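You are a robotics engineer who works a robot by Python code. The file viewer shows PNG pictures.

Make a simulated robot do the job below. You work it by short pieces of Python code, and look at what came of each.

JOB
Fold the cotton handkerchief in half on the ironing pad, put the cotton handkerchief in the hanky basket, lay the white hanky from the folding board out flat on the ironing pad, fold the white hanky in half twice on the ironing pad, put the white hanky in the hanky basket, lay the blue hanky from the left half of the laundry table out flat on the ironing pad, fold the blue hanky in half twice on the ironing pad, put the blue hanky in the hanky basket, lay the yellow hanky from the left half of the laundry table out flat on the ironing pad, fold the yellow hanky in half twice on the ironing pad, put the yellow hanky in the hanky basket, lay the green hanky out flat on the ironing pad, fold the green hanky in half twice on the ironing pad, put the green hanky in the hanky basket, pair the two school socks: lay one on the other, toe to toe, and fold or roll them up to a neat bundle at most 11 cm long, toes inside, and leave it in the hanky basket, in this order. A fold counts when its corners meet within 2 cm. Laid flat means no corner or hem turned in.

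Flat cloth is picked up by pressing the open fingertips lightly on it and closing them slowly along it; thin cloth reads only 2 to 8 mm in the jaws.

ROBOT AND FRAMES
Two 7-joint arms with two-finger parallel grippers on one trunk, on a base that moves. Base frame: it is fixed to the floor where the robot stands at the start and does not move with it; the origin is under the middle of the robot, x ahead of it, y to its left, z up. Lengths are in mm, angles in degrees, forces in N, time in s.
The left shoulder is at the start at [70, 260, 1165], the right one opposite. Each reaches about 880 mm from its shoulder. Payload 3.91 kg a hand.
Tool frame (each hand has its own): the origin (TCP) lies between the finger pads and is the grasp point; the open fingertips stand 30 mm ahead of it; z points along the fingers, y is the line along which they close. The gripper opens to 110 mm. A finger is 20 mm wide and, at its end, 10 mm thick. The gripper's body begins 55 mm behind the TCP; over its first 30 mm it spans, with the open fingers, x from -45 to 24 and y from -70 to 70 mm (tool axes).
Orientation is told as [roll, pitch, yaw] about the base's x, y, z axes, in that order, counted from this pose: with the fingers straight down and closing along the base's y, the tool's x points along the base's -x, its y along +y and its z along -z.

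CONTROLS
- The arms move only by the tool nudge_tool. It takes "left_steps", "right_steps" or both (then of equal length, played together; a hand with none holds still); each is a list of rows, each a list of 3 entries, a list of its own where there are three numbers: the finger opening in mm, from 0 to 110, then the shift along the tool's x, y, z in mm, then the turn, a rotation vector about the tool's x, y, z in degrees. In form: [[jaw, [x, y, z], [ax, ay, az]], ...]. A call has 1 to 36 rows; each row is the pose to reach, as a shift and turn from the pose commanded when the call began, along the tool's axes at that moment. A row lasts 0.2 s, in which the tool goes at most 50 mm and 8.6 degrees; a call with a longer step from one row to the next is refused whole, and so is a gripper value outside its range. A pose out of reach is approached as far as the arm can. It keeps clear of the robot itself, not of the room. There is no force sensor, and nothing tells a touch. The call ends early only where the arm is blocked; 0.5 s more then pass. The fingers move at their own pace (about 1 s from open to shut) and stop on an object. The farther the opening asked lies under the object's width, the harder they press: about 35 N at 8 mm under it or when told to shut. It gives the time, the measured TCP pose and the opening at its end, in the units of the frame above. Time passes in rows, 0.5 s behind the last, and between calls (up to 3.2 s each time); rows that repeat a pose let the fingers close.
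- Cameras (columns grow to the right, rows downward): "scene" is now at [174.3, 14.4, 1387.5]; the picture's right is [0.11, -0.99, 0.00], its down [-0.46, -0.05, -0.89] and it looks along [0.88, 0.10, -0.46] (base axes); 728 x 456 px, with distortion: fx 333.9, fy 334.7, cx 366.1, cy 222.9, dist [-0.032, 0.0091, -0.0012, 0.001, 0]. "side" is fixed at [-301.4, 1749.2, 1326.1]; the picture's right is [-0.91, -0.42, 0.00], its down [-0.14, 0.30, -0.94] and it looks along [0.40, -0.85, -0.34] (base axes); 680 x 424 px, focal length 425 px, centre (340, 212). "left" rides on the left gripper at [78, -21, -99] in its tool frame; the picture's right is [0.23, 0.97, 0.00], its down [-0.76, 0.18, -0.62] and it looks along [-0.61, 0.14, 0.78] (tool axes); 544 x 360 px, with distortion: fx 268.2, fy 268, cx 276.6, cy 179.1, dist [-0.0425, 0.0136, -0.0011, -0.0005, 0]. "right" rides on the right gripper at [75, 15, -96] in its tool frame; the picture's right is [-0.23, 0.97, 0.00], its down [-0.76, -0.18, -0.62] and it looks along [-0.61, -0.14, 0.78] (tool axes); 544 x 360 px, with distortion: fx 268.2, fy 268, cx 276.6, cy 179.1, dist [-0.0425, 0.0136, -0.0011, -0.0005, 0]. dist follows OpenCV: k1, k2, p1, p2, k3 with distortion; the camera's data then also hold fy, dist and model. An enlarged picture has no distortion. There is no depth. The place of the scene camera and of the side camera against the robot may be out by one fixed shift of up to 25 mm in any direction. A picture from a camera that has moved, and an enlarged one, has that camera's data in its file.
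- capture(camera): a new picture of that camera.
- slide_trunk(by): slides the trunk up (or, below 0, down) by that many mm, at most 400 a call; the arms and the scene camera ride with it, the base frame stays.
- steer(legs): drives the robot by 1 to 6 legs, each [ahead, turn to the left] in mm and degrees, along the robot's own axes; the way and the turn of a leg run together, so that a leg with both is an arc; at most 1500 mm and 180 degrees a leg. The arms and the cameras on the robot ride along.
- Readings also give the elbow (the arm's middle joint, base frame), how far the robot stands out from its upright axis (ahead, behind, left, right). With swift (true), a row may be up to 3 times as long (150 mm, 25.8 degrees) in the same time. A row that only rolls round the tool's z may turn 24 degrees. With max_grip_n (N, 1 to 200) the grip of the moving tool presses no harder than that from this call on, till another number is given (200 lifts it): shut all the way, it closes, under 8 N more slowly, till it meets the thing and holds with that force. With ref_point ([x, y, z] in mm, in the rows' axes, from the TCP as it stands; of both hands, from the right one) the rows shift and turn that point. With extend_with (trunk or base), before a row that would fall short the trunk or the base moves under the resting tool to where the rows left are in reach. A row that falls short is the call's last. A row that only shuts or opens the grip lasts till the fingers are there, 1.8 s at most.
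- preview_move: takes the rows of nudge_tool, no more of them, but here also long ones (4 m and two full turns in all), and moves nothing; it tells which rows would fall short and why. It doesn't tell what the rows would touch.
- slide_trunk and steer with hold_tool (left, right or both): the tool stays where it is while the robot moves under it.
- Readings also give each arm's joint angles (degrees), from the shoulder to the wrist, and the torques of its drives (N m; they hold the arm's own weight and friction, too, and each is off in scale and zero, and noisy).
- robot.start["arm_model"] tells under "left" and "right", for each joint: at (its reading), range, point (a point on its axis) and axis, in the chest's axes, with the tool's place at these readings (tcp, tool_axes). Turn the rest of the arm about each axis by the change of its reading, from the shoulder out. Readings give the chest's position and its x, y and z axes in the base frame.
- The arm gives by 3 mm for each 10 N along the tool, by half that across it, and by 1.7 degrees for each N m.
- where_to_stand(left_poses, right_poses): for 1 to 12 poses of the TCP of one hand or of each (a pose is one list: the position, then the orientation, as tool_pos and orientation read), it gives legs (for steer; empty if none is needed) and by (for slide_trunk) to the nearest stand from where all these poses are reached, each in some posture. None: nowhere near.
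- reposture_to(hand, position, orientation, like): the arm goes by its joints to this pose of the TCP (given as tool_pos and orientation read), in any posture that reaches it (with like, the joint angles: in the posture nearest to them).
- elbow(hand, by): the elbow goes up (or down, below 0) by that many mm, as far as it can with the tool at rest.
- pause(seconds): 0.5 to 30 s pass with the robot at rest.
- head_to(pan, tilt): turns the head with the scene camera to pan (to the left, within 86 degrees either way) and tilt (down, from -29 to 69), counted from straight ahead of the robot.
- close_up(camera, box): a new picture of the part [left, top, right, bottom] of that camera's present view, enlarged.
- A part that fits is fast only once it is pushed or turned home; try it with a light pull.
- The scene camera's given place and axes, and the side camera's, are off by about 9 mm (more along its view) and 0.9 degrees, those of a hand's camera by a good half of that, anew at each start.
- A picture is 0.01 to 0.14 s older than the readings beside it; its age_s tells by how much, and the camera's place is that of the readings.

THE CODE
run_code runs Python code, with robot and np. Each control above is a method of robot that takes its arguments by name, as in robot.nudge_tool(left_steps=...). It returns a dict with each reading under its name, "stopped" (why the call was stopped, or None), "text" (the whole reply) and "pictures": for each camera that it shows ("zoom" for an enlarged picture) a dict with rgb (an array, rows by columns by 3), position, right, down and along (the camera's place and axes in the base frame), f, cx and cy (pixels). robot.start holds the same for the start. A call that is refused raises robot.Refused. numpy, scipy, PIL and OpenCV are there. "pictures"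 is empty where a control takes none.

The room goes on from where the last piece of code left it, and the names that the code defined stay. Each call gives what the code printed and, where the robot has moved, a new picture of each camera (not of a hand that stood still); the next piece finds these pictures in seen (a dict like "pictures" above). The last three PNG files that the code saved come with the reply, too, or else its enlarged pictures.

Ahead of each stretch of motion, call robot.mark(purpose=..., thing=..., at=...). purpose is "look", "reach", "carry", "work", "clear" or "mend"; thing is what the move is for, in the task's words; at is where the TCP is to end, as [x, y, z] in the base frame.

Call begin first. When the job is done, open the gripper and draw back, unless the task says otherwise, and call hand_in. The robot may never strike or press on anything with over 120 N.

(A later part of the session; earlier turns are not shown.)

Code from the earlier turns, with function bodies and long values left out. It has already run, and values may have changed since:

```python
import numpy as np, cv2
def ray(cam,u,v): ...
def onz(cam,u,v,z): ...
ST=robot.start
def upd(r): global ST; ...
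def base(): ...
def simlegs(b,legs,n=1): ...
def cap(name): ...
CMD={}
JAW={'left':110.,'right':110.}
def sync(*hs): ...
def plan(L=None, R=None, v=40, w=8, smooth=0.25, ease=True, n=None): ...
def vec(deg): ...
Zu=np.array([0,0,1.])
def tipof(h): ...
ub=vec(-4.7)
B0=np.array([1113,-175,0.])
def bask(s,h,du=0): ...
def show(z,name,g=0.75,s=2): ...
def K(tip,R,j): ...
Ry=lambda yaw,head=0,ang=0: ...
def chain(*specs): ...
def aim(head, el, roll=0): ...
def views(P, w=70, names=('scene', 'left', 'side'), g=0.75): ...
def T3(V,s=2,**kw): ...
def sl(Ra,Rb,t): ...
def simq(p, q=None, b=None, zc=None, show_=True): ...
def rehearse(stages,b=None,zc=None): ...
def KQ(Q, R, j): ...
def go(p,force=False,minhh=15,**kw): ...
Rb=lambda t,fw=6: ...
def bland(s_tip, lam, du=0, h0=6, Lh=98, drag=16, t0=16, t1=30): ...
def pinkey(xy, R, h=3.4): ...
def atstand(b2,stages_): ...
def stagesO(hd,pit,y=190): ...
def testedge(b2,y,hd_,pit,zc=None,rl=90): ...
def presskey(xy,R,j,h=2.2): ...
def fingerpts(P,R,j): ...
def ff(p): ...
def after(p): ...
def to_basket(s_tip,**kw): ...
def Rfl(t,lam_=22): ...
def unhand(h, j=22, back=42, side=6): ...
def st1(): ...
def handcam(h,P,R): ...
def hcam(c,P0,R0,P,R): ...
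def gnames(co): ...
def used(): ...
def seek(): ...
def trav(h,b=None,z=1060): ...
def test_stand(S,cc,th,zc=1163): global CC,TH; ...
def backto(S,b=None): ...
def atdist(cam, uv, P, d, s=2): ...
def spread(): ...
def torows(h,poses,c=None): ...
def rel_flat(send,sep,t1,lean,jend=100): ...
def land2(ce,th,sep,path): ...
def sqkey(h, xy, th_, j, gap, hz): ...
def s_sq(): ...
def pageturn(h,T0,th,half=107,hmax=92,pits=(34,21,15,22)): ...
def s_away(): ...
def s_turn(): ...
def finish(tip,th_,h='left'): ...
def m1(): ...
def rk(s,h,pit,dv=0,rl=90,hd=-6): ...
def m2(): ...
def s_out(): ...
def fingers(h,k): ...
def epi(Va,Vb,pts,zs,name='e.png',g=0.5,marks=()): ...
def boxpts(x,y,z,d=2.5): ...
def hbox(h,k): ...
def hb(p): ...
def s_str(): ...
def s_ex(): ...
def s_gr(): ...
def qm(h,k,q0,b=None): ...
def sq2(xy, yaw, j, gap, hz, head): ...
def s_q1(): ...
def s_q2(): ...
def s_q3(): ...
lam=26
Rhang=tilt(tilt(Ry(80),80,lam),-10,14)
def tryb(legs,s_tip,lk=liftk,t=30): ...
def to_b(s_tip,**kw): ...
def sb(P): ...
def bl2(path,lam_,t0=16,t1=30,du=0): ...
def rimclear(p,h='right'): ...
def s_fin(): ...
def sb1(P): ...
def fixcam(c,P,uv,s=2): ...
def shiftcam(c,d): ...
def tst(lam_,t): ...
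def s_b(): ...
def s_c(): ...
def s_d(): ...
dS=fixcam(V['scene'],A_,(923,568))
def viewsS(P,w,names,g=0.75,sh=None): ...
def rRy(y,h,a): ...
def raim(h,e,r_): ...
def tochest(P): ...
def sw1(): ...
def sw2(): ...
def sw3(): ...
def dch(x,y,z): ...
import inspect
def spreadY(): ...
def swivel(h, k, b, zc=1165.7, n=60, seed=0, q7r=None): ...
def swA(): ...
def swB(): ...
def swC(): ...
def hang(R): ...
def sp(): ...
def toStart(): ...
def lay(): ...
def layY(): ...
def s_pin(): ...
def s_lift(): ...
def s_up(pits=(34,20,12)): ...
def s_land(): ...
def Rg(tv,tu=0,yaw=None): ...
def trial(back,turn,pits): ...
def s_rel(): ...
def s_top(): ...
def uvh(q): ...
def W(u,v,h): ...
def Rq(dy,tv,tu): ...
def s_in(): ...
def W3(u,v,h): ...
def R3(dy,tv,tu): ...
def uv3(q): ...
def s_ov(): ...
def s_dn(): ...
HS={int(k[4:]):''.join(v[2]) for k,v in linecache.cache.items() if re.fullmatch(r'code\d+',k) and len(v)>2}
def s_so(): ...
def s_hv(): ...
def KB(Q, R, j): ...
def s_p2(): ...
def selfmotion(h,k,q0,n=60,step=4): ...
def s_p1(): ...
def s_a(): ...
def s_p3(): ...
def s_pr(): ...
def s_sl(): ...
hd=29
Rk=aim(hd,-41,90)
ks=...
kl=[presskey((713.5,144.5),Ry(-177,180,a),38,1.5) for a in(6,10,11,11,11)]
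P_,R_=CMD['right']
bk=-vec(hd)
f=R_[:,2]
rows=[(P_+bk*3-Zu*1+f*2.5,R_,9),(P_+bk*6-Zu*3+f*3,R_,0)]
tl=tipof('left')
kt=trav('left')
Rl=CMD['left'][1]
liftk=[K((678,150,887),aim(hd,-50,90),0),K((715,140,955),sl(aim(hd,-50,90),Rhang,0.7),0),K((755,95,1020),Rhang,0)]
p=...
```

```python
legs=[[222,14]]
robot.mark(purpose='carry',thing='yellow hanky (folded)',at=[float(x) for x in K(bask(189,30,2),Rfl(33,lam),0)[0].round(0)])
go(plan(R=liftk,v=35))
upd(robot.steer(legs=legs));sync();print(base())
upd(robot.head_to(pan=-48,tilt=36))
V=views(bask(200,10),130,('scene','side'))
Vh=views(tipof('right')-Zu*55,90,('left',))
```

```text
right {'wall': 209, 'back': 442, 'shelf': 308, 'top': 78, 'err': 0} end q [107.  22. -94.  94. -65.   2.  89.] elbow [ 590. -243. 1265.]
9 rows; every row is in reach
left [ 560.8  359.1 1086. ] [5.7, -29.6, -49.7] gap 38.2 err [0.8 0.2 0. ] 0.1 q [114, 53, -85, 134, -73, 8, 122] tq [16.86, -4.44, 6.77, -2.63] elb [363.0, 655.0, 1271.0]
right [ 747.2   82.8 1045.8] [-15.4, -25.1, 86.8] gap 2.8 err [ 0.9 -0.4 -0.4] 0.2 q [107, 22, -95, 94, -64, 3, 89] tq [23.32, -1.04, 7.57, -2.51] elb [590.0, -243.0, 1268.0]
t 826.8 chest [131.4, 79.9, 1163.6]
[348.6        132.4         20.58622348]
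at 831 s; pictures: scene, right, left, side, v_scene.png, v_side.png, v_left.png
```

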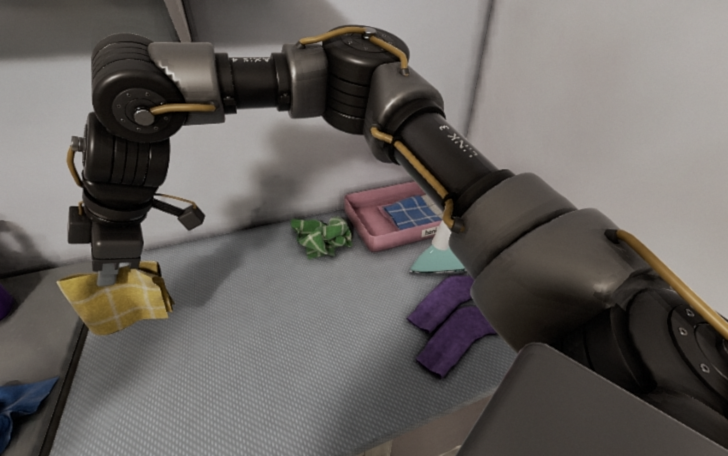

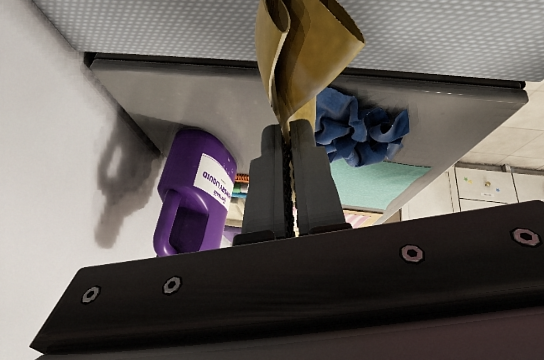

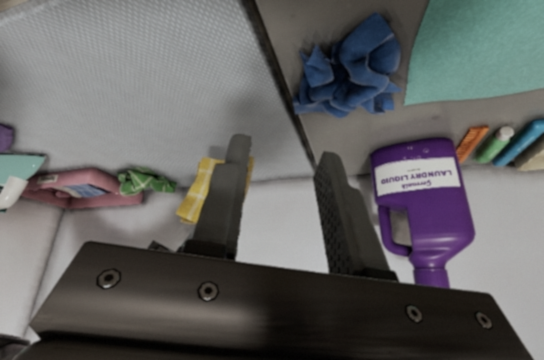

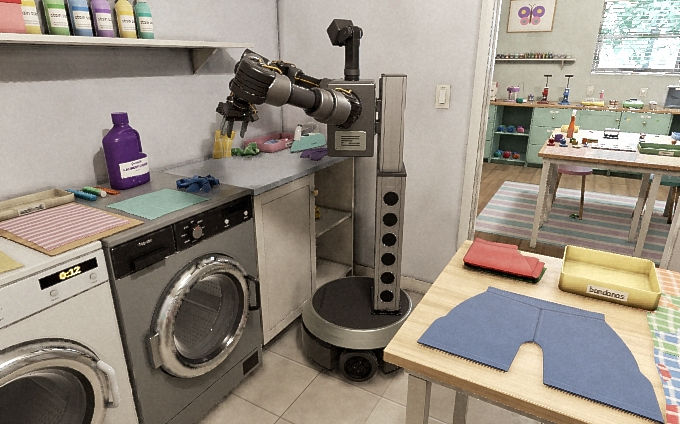

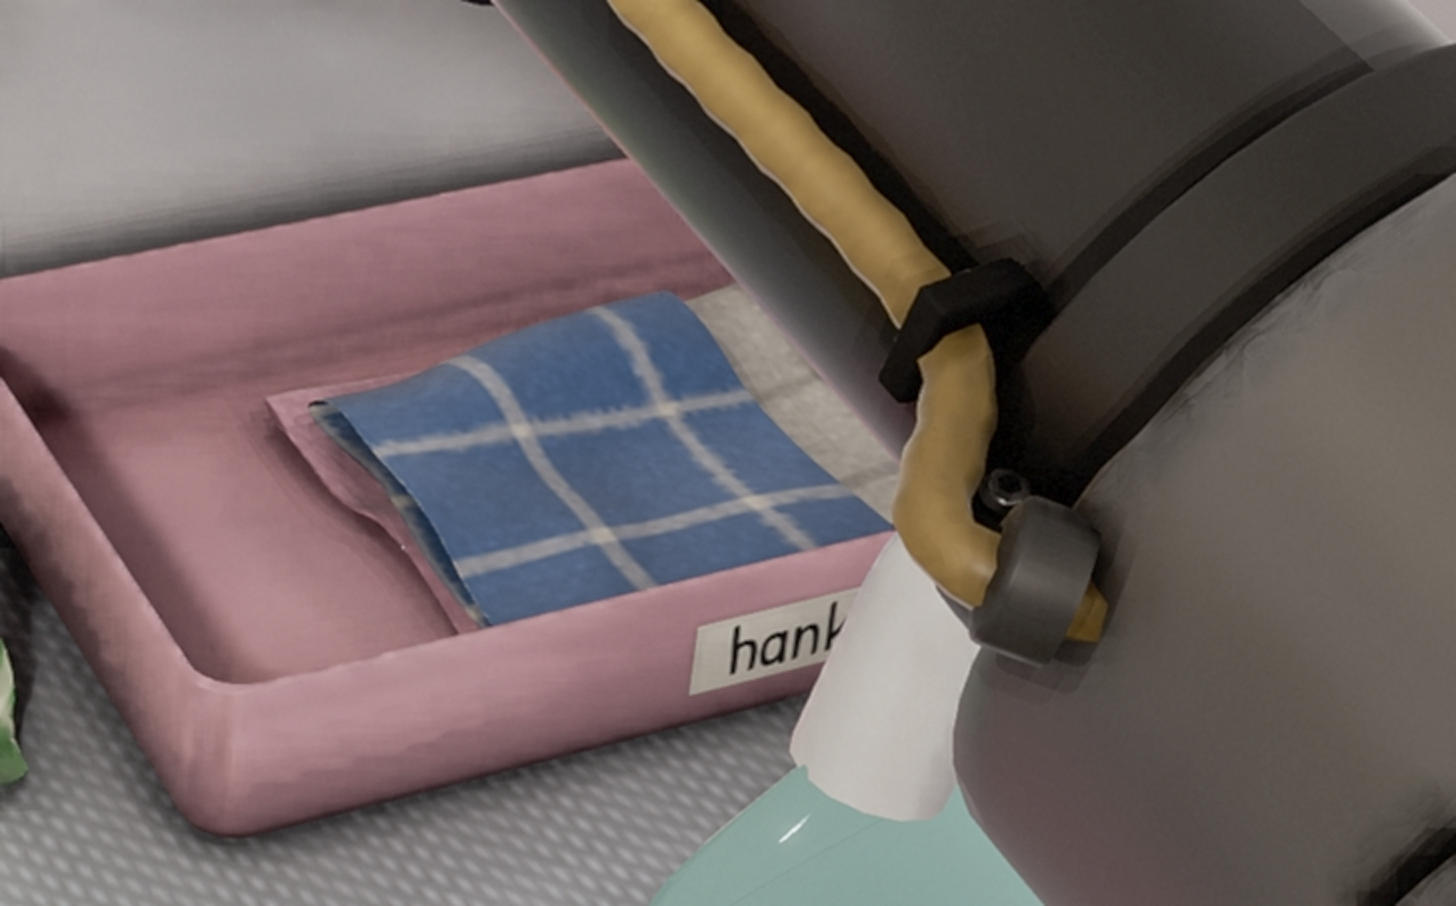

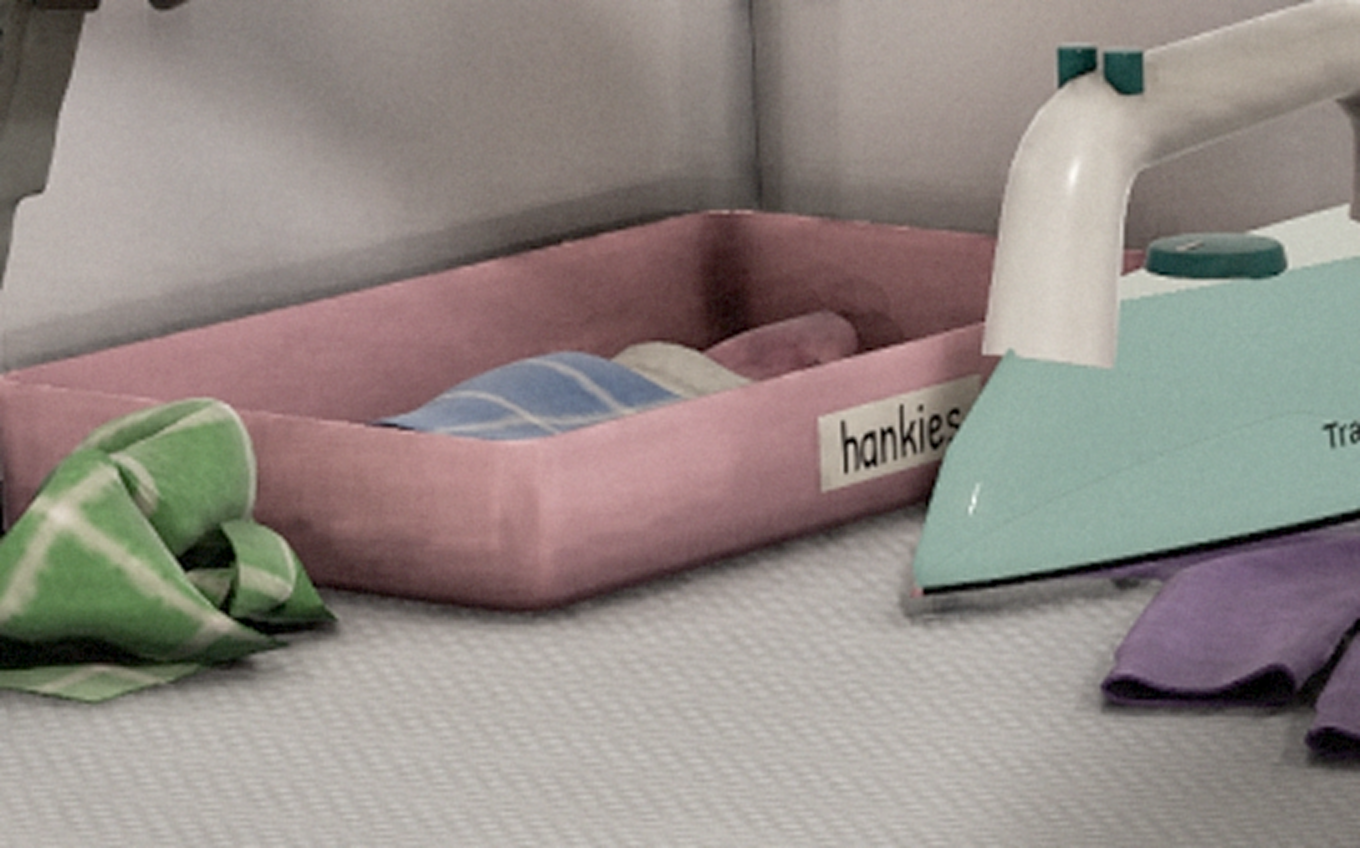

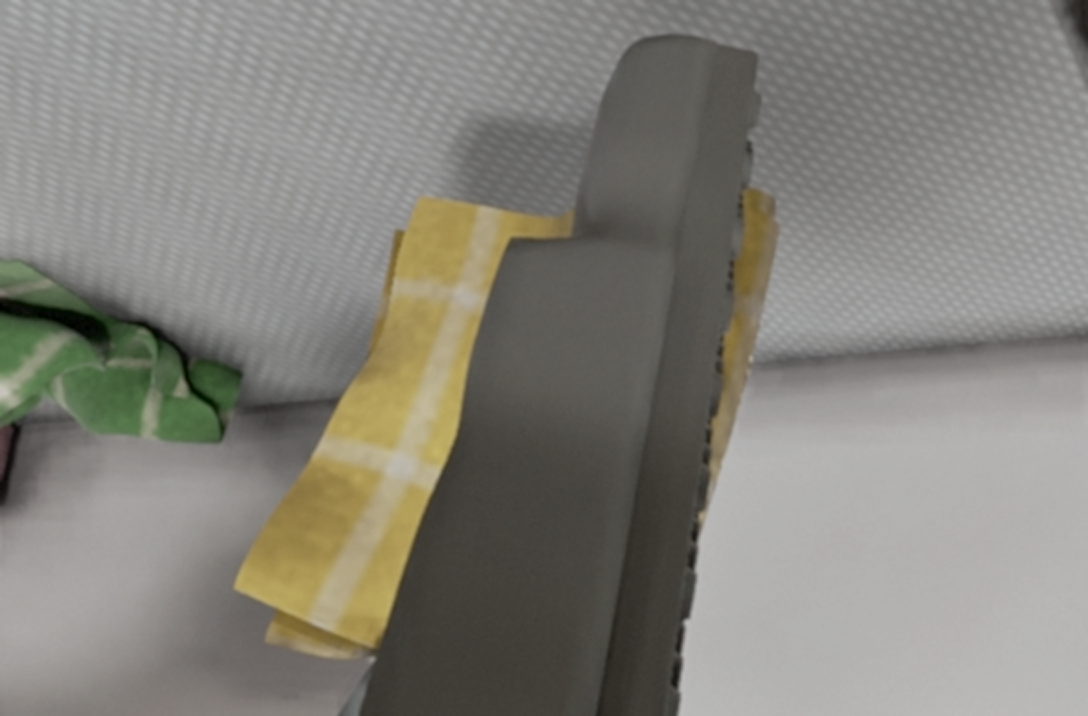

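```python
Vs=dict(V);Vs['scene']=shiftcam(V['scene'],dS)
for nm,a,b in[('blue far-left corner',(320,403),(380,422)),('stripe1 end',(455,358),(455,392)),('stripe2 end',(595,308),(530,357)),('cross1',(522,430),(548,425)),('cross2',(667,410),(622,405))]:
    q,e=T3(Vs,scene=a,side=b);print(nm,sb1(q),e)
def bl3(path,du=2): return bl2(path,lam,t0=24,t1=33,du=du)
k0=bl3([(308,142,0)])[0];t1_=k0[0]+30*k0[1][:,2]
def carry(): R0_=CMD['right'][1];return plan(R=[K((1055,-110,1045),sl(R0_,k0[1],0.5),0),K(t1_+np.array([-8,95,42]),sl(R0_,k0[1],0.88),0),k0],v=42)
lb=bl3([(302,121,0.05),(284,111,0.15),(256,94,0.35),(227,69,0.6),(205,47,0.85),(190,33,1)])
rehearse([('carry',carry),('land',lambda:plan(R=lb,v=18))]);print(rimclear(chain(carry,lambda:plan(R=lb,v=18)))[-14:])
```

```text
blue far-left corner [52.7  9.9 44.2] [12.7, 12.7]
stripe1 end [96.4 17.5 44.7] [12.2, 12.2]
stripe2 end [144.2  26.8  46. ] [11.3, 11.3]
cross1 [104.5  -9.3  35.9] [12.4, 12.4]
cross2 [150.4  -3.9  31.6] [9.0, 9.0]
carry 20 rows, hh 276
right {'wall': 42, 'back': 103, 'shelf': 70, 'top': 173, 'err': 0} end q [ 122.   75. -120.   63.  -72.  -20.   92.] elbow [ 736. -384. 1215.]
   right margin [42, 48, 27, 34, 0, 94, 68] err 0.5
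land 11 rows, hh 756
right {'wall': 44, 'back': 61, 'shelf': 224, 'top': 65, 'err': 0} end q [ 103.   55. -126.   61.  -74.  -15.   96.] elbow [ 830. -282. 1197.]
   right margin [49, 72, 21, 59, 10, 95, 74] err 0.4
[131, 105, 95, 87, 78, 80, 84, 81, 71, 61, 51, 42, 36, 34]
at 831 s; pictures: none, as the robot has not moved
```

```python
dB=np.array([-3,-1,-3.]);SB={'scene':dB}
Vs=dict(V);Vs['scene']=shiftcam(V['scene'],dB)
for nm,a,b in[('blue far-left corner',(320,403),(380,422)),('stripe1 end',(455,358),(455,392)),('stripe2 end',(595,308),(530,357)),('cross1',(522,430),(548,425)),('cross2',(667,410),(622,405))]:
    q,e=T3(Vs,scene=a,side=b);print(nm,sb1(q),e)
go(carry())
V=viewsS(tipof('right')-Zu*80,105,('scene','side'),0.7,SB)
show(cap('right'),'r.png',0.6,2)
```

```text
blue far-left corner [90.2 31.2 29.5] [2.3, 2.3]
stripe1 end [135.1  38.8  30.2] [1.7, 1.7]
stripe2 end [183.9  48.2  31.6] [0.7, 0.7]
cross1 [142.4  10.4  21.6] [1.8, 1.8]
cross2 [188.8  15.2  17.7] [1.8, 1.8]
right {'wall': 42, 'back': 103, 'shelf': 70, 'top': 173, 'err': 0} end q [ 122.   75. -120.   63.  -72.  -20.   92.] elbow [ 736. -384. 1215.]
20 rows; every row is in reach
left [ 700.5  505.4 1085.9] [5.7, -29.6, -36.0] gap 38.2 err [ 0.5  0.3 -0.4] 0.0 q [114, 53, -85, 134, -73, 8, 122] tq [16.81, -4.41, 7.08, -2.42] elb [439.0, 746.0, 1272.0]
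right [1078.1 -470.4 1010. ] [-26.2, -23.4, 6.5] gap 2.8 err [ 0.6 -0.3  0.4] 0.3 q [125, 75, -125, 63, -70, -18, 93] tq [13.16, -14.07, 6.48, -1.09] elb [737.0, -382.0, 1221.0]
t 835.7 chest [349.1, 132.7, 1164.6]
at 836 s; pictures: scene, right, side, v_scene.png, v_side.png, r.png
```

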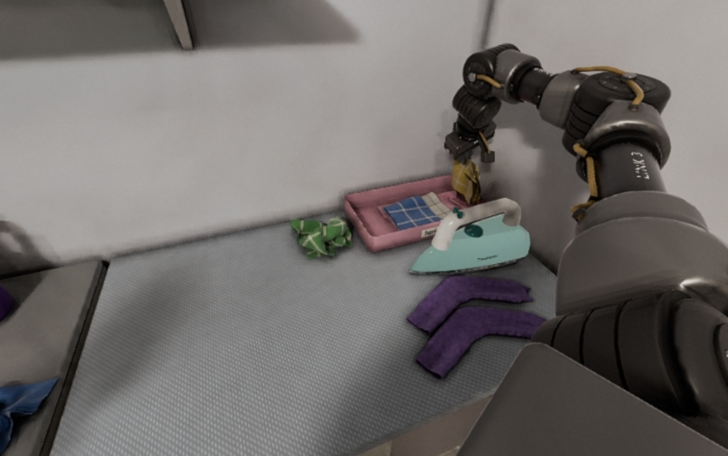

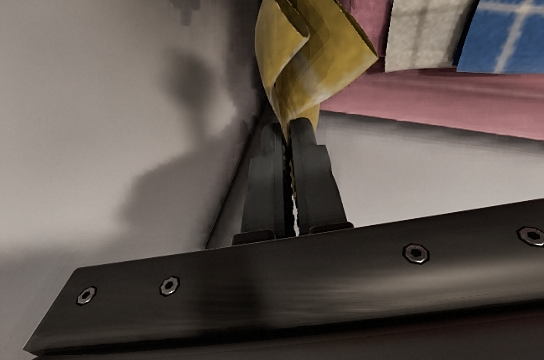

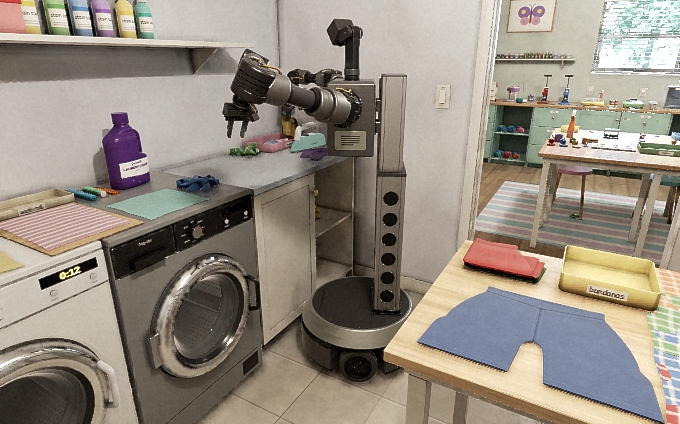

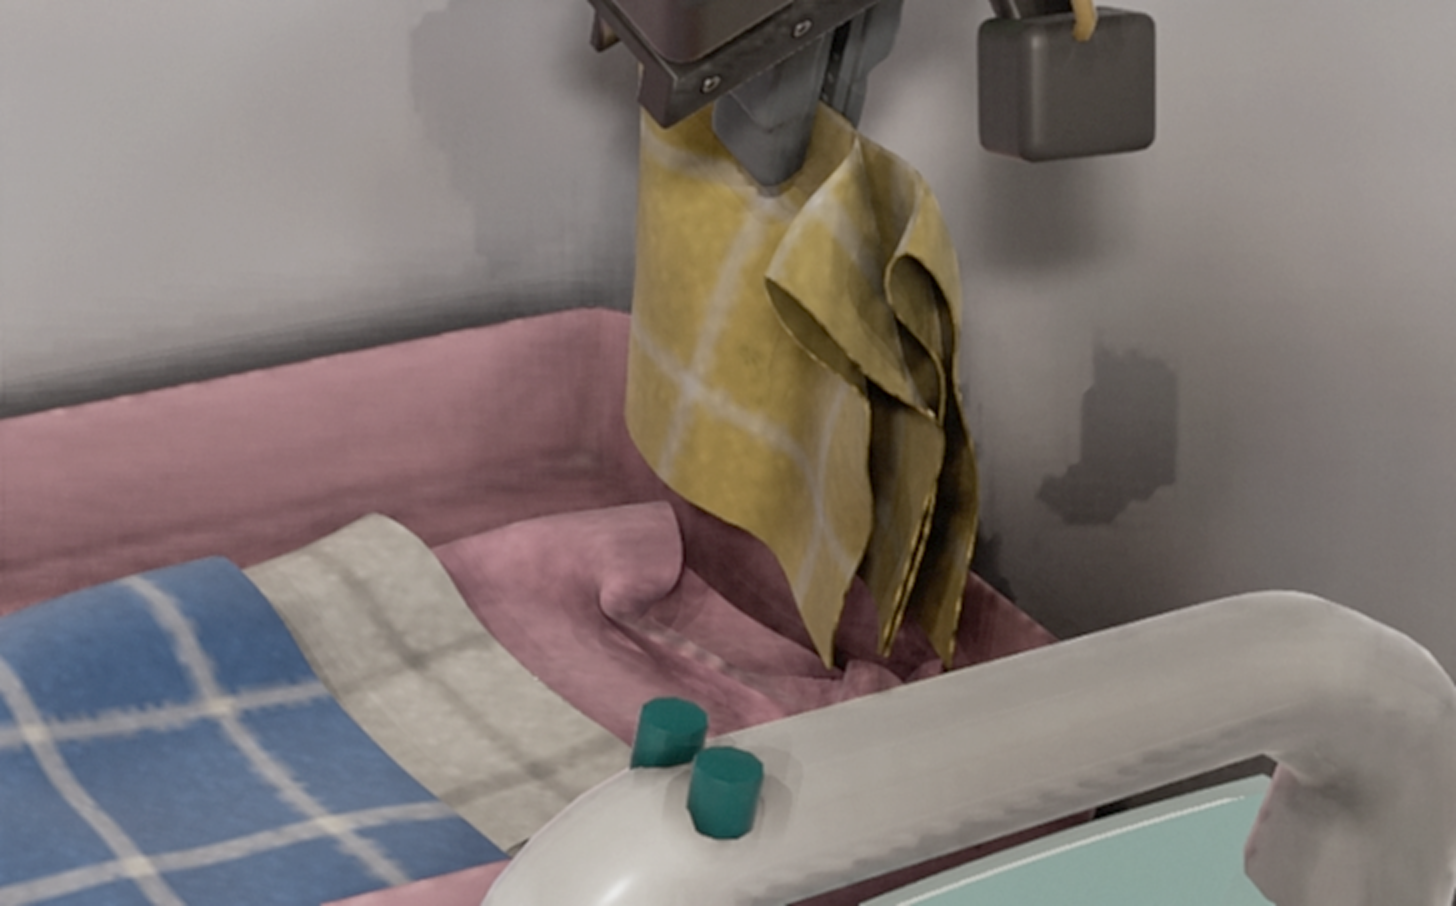

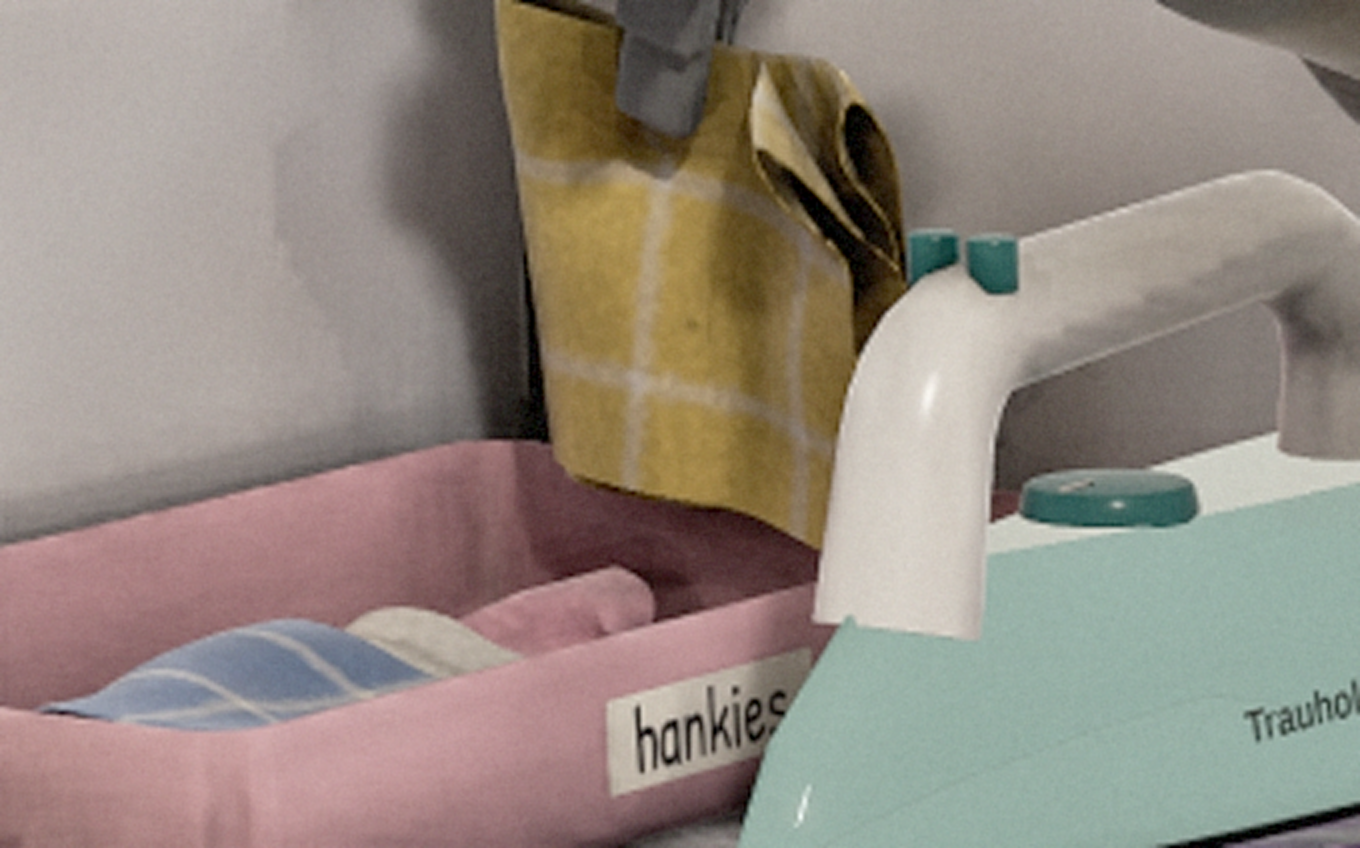

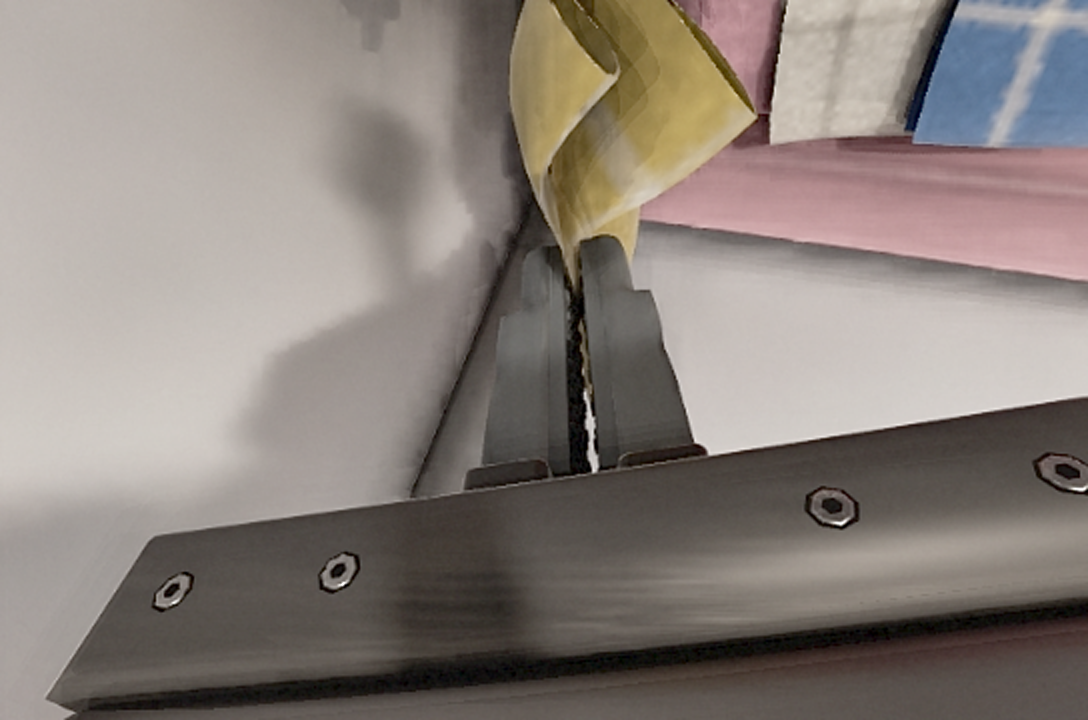

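```python
print('tip',sb1(tipof('right')))
for nm,a,b in[('cross1',(692,385),(637,383)),('cross2',(818,543),(800,442)),('cross top',(765,210),(662,178)),('fold bottom',(632,440),(568,472)),('stripe bottom',(668,480),(630,488))]:
    q,e=T3(V,scene=a,side=b);print(nm,sb1(q),e)
q=T3(V,scene=(818,543),side=(800,442))[0]
for uv in[(832,667),(885,657),(947,670)]:
    o,d=ray(V['scene'],uv[0]/2,uv[1]/2)
    print(uv,[sb1(o+d*((du_-(o-B0)@ub)/(d@ub))).tolist() for du_ in(-40,-50,-60)])
print([sb1(x) for x in atdist(V['scene'],(832,667),q,33)[:2]])
cr=cap('right');print('white hem',[sb1(onz(cr,u,v,857)) for u,v in((392,2),(388,40))],'blue hem',[sb1(onz(cr,u,v,862)) for u,v in((477,2),(466,35))])
```

```text
tip [308.   2. 142.]
cross1 [304.9  16.7  74.9] [0.2, 0.2]
cross2 [302.5 -35.1  64.3] [1.6, 1.6]
cross top [303.8   4.4 125.1] [1.5, 1.5]
fold bottom [307.3  39.1  49.9] [2.0, 2.0]
stripe bottom [306.   20.7  48.4] [0.7, 0.7]
(832, 667) [[311.4, -40.0, 32.1], [302.3, -50.0, 40.2], [293.1, -60.0, 48.3]]
(885, 657) [[325.8, -40.0, 31.4], [316.4, -50.0, 39.5], [307.0, -60.0, 47.6]]
(947, 670) [[344.5, -40.0, 23.7], [334.7, -50.0, 31.9], [325.0, -60.0, 40.2]]
[array([290.7, -62.6,  50.4]), array([310.6, -41. ,  32.8])]
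white hem [array([272.5,  14.1,  14. ]), array([270.3,  44.5,  14. ])] blue hem [array([222.1,   9.9,  19. ]), array([219.5,  32.9,  19. ])]
at 836 s; pictures: none, as the robot has not moved
```

```python
lb=bl3([(306,119,0.0),(296,109,0.05),(276,102,0.15),(250,88,0.35),(221,66,0.6)],du=3)
p=plan(R=lb,v=14);print(rimclear(p))
go(p)
V=viewsS(bask(260,35,-10),80,('scene','side'),0.6,SB)
```

```text
[88, 77, 71, 73, 78, 83, 80, 73, 66, 61, 59]
right {'wall': 42, 'back': 76, 'shelf': 226, 'top': 97, 'err': 0} end q [ 111.   63. -128.   66.  -71.  -16.  100.] elbow [ 798. -324. 1216.]
11 rows; every row is in reach
left [ 700.8  505.5 1085.8] [5.7, -29.5, -36.0] gap 38.2 err [ 0.8  0.4 -0.5] 0.1 q [114, 53, -85, 133, -73, 8, 122] tq [16.88, -3.32, 7.36, -2.76] elb [439.0, 746.0, 1271.0]
right [1090.3 -381.8  933.7] [-31.1, -9.6, 15.9] gap 2.8 err [ 0.8 -0.  -0.6] 0.1 q [108, 64, -122, 66, -73, -18, 98] tq [17.29, -6.71, 5.88, -2.3] elb [797.0, -327.0, 1207.0]
t 839.0 chest [349.5, 132.9, 1163.6]
at 840 s; pictures: scene, right, side, v_scene.png, v_side.png
```

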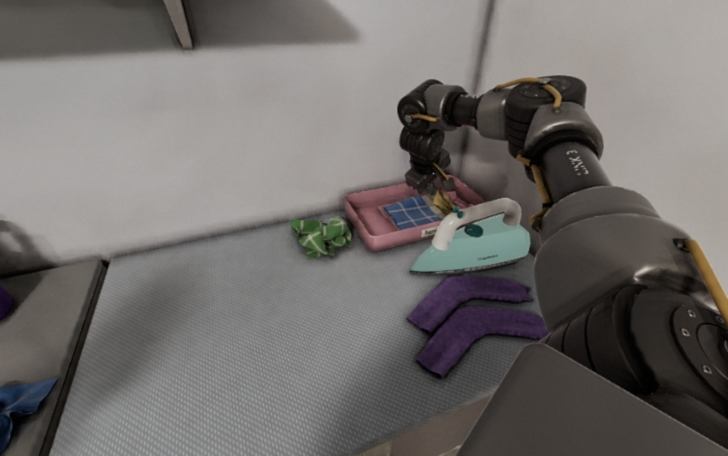

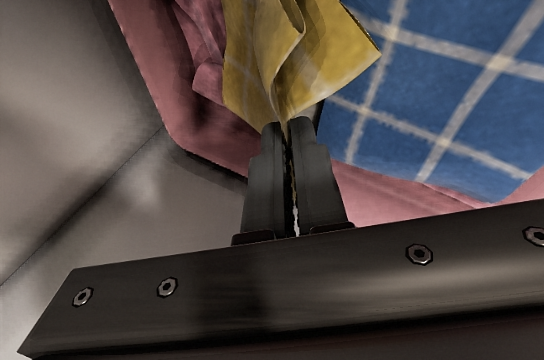

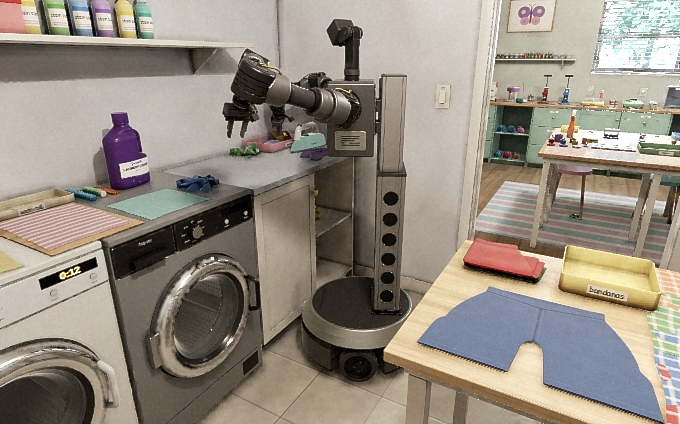

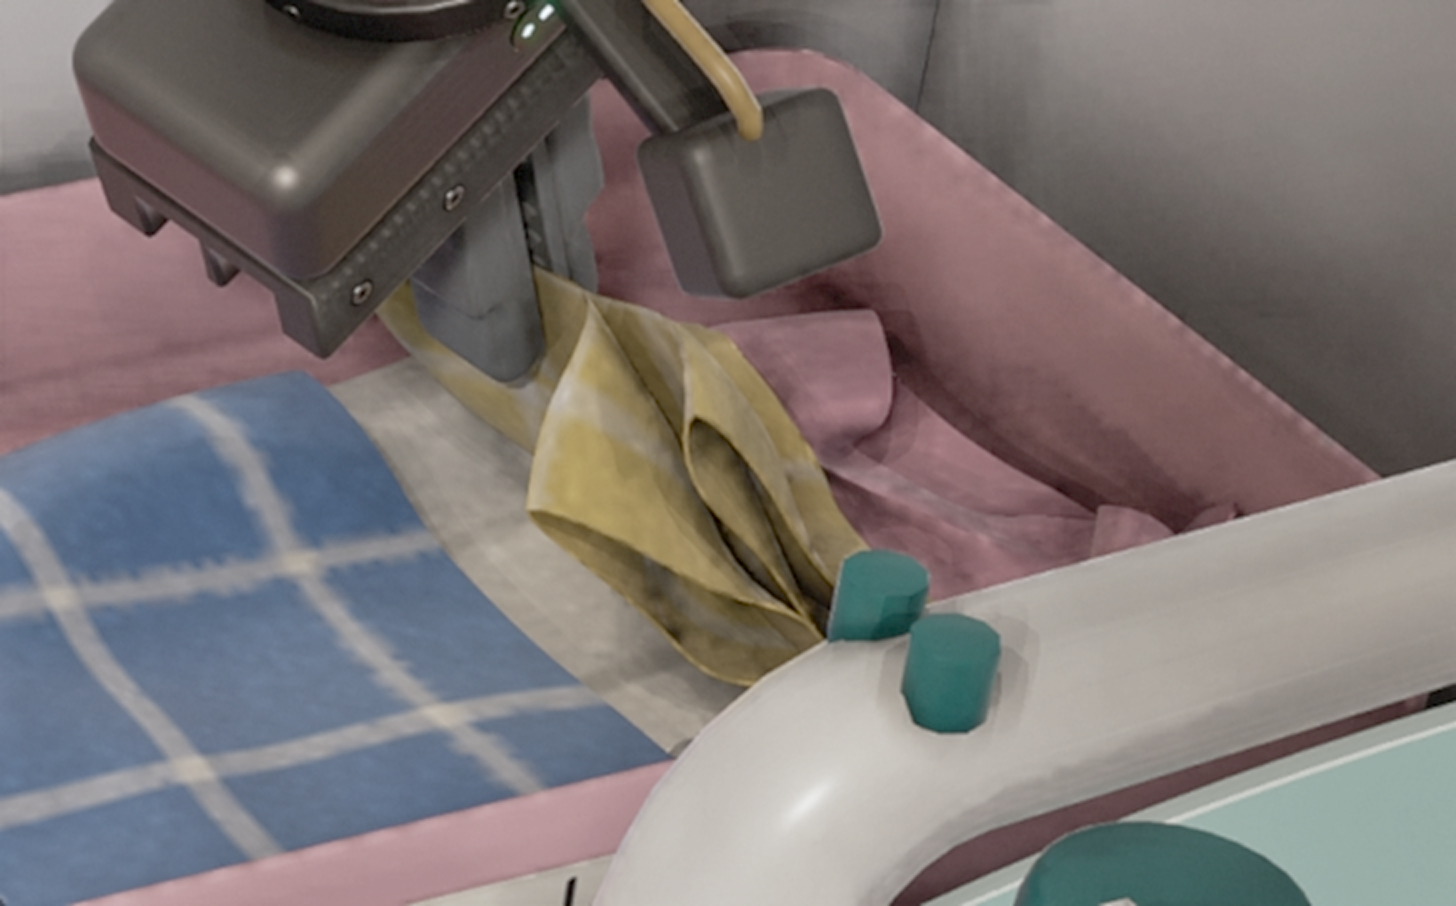

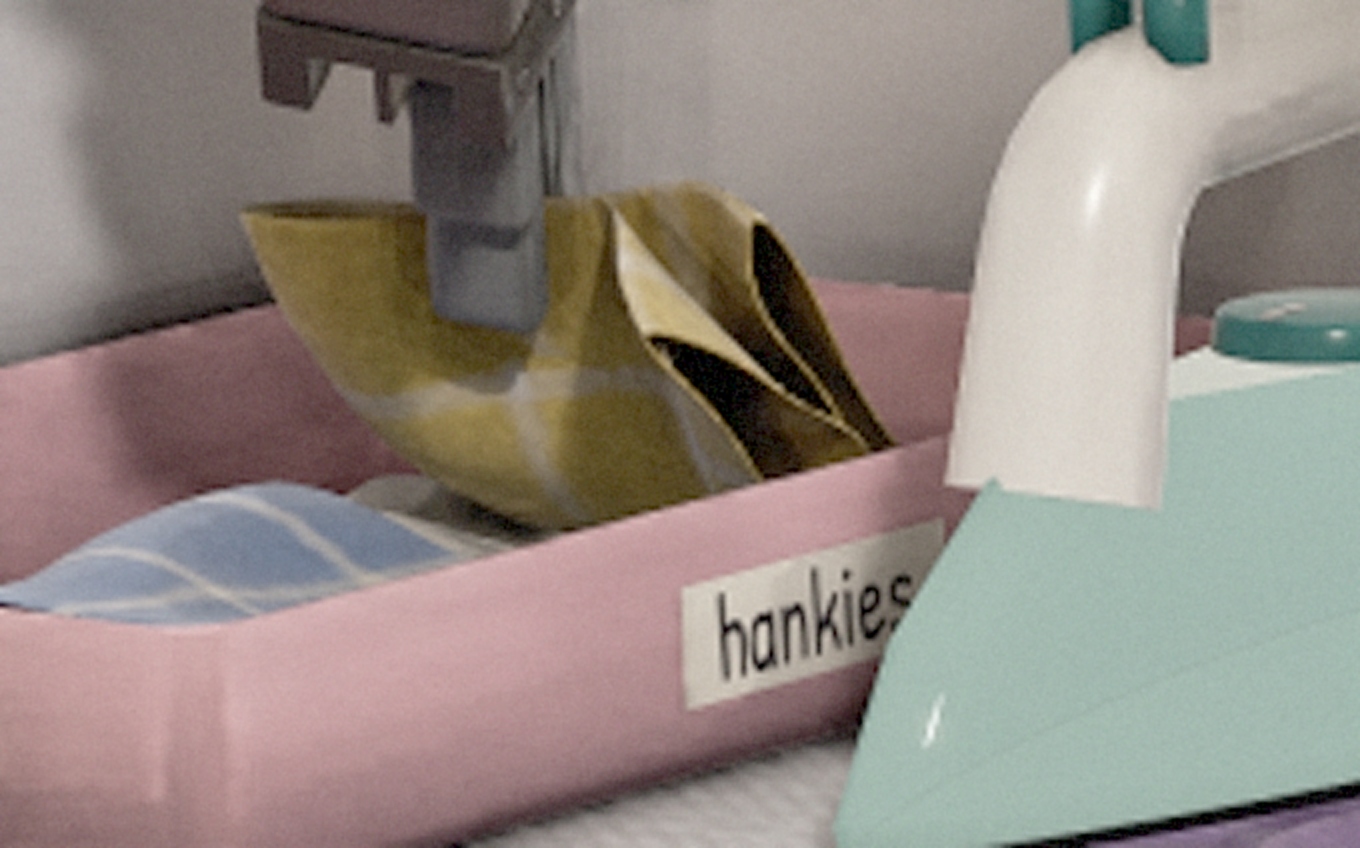

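```python
lb=bl3([(200,54,0.8),(187,44,0.95),(183,37,1)],du=3)
p=plan(R=lb,v=12);print(rimclear(p))
go(p)
V=viewsS(bask(230,25,-10),80,('scene','side'),0.6,SB)
show(cap('right'),'r.png',0.55,2)
```

```text
[56, 52, 47, 43, 38, 36]
right {'wall': 142, 'back': 60, 'shelf': 214, 'top': 69, 'err': 0} end q [ 102.   55. -124.   61.  -75.  -15.   96.] elbow [ 831. -279. 1197.]
6 rows; every row is in reach
left [ 700.6  505.3 1085.9] [5.7, -29.6, -36.0] gap 38.2 err [ 0.6  0.2 -0.4] 0.0 q [114, 53, -85, 134, -73, 8, 122] tq [16.41, -3.72, 6.39, -2.41] elb [439.0, 746.0, 1271.0]
right [1095.7 -342.3  905.1] [-33.2, 0.2, 21.2] gap 2.8 err [ 0.6  0.1 -0.1] 0.3 q [103, 54, -126, 61, -75, -14, 96] tq [18.54, -5.37, 4.94, -3.36] elb [833.0, -276.0, 1199.0]
t 841.3 chest [349.2, 132.7, 1164.0]
at 842 s; pictures: scene, right, side, v_scene.png, v_side.png, r.png
```

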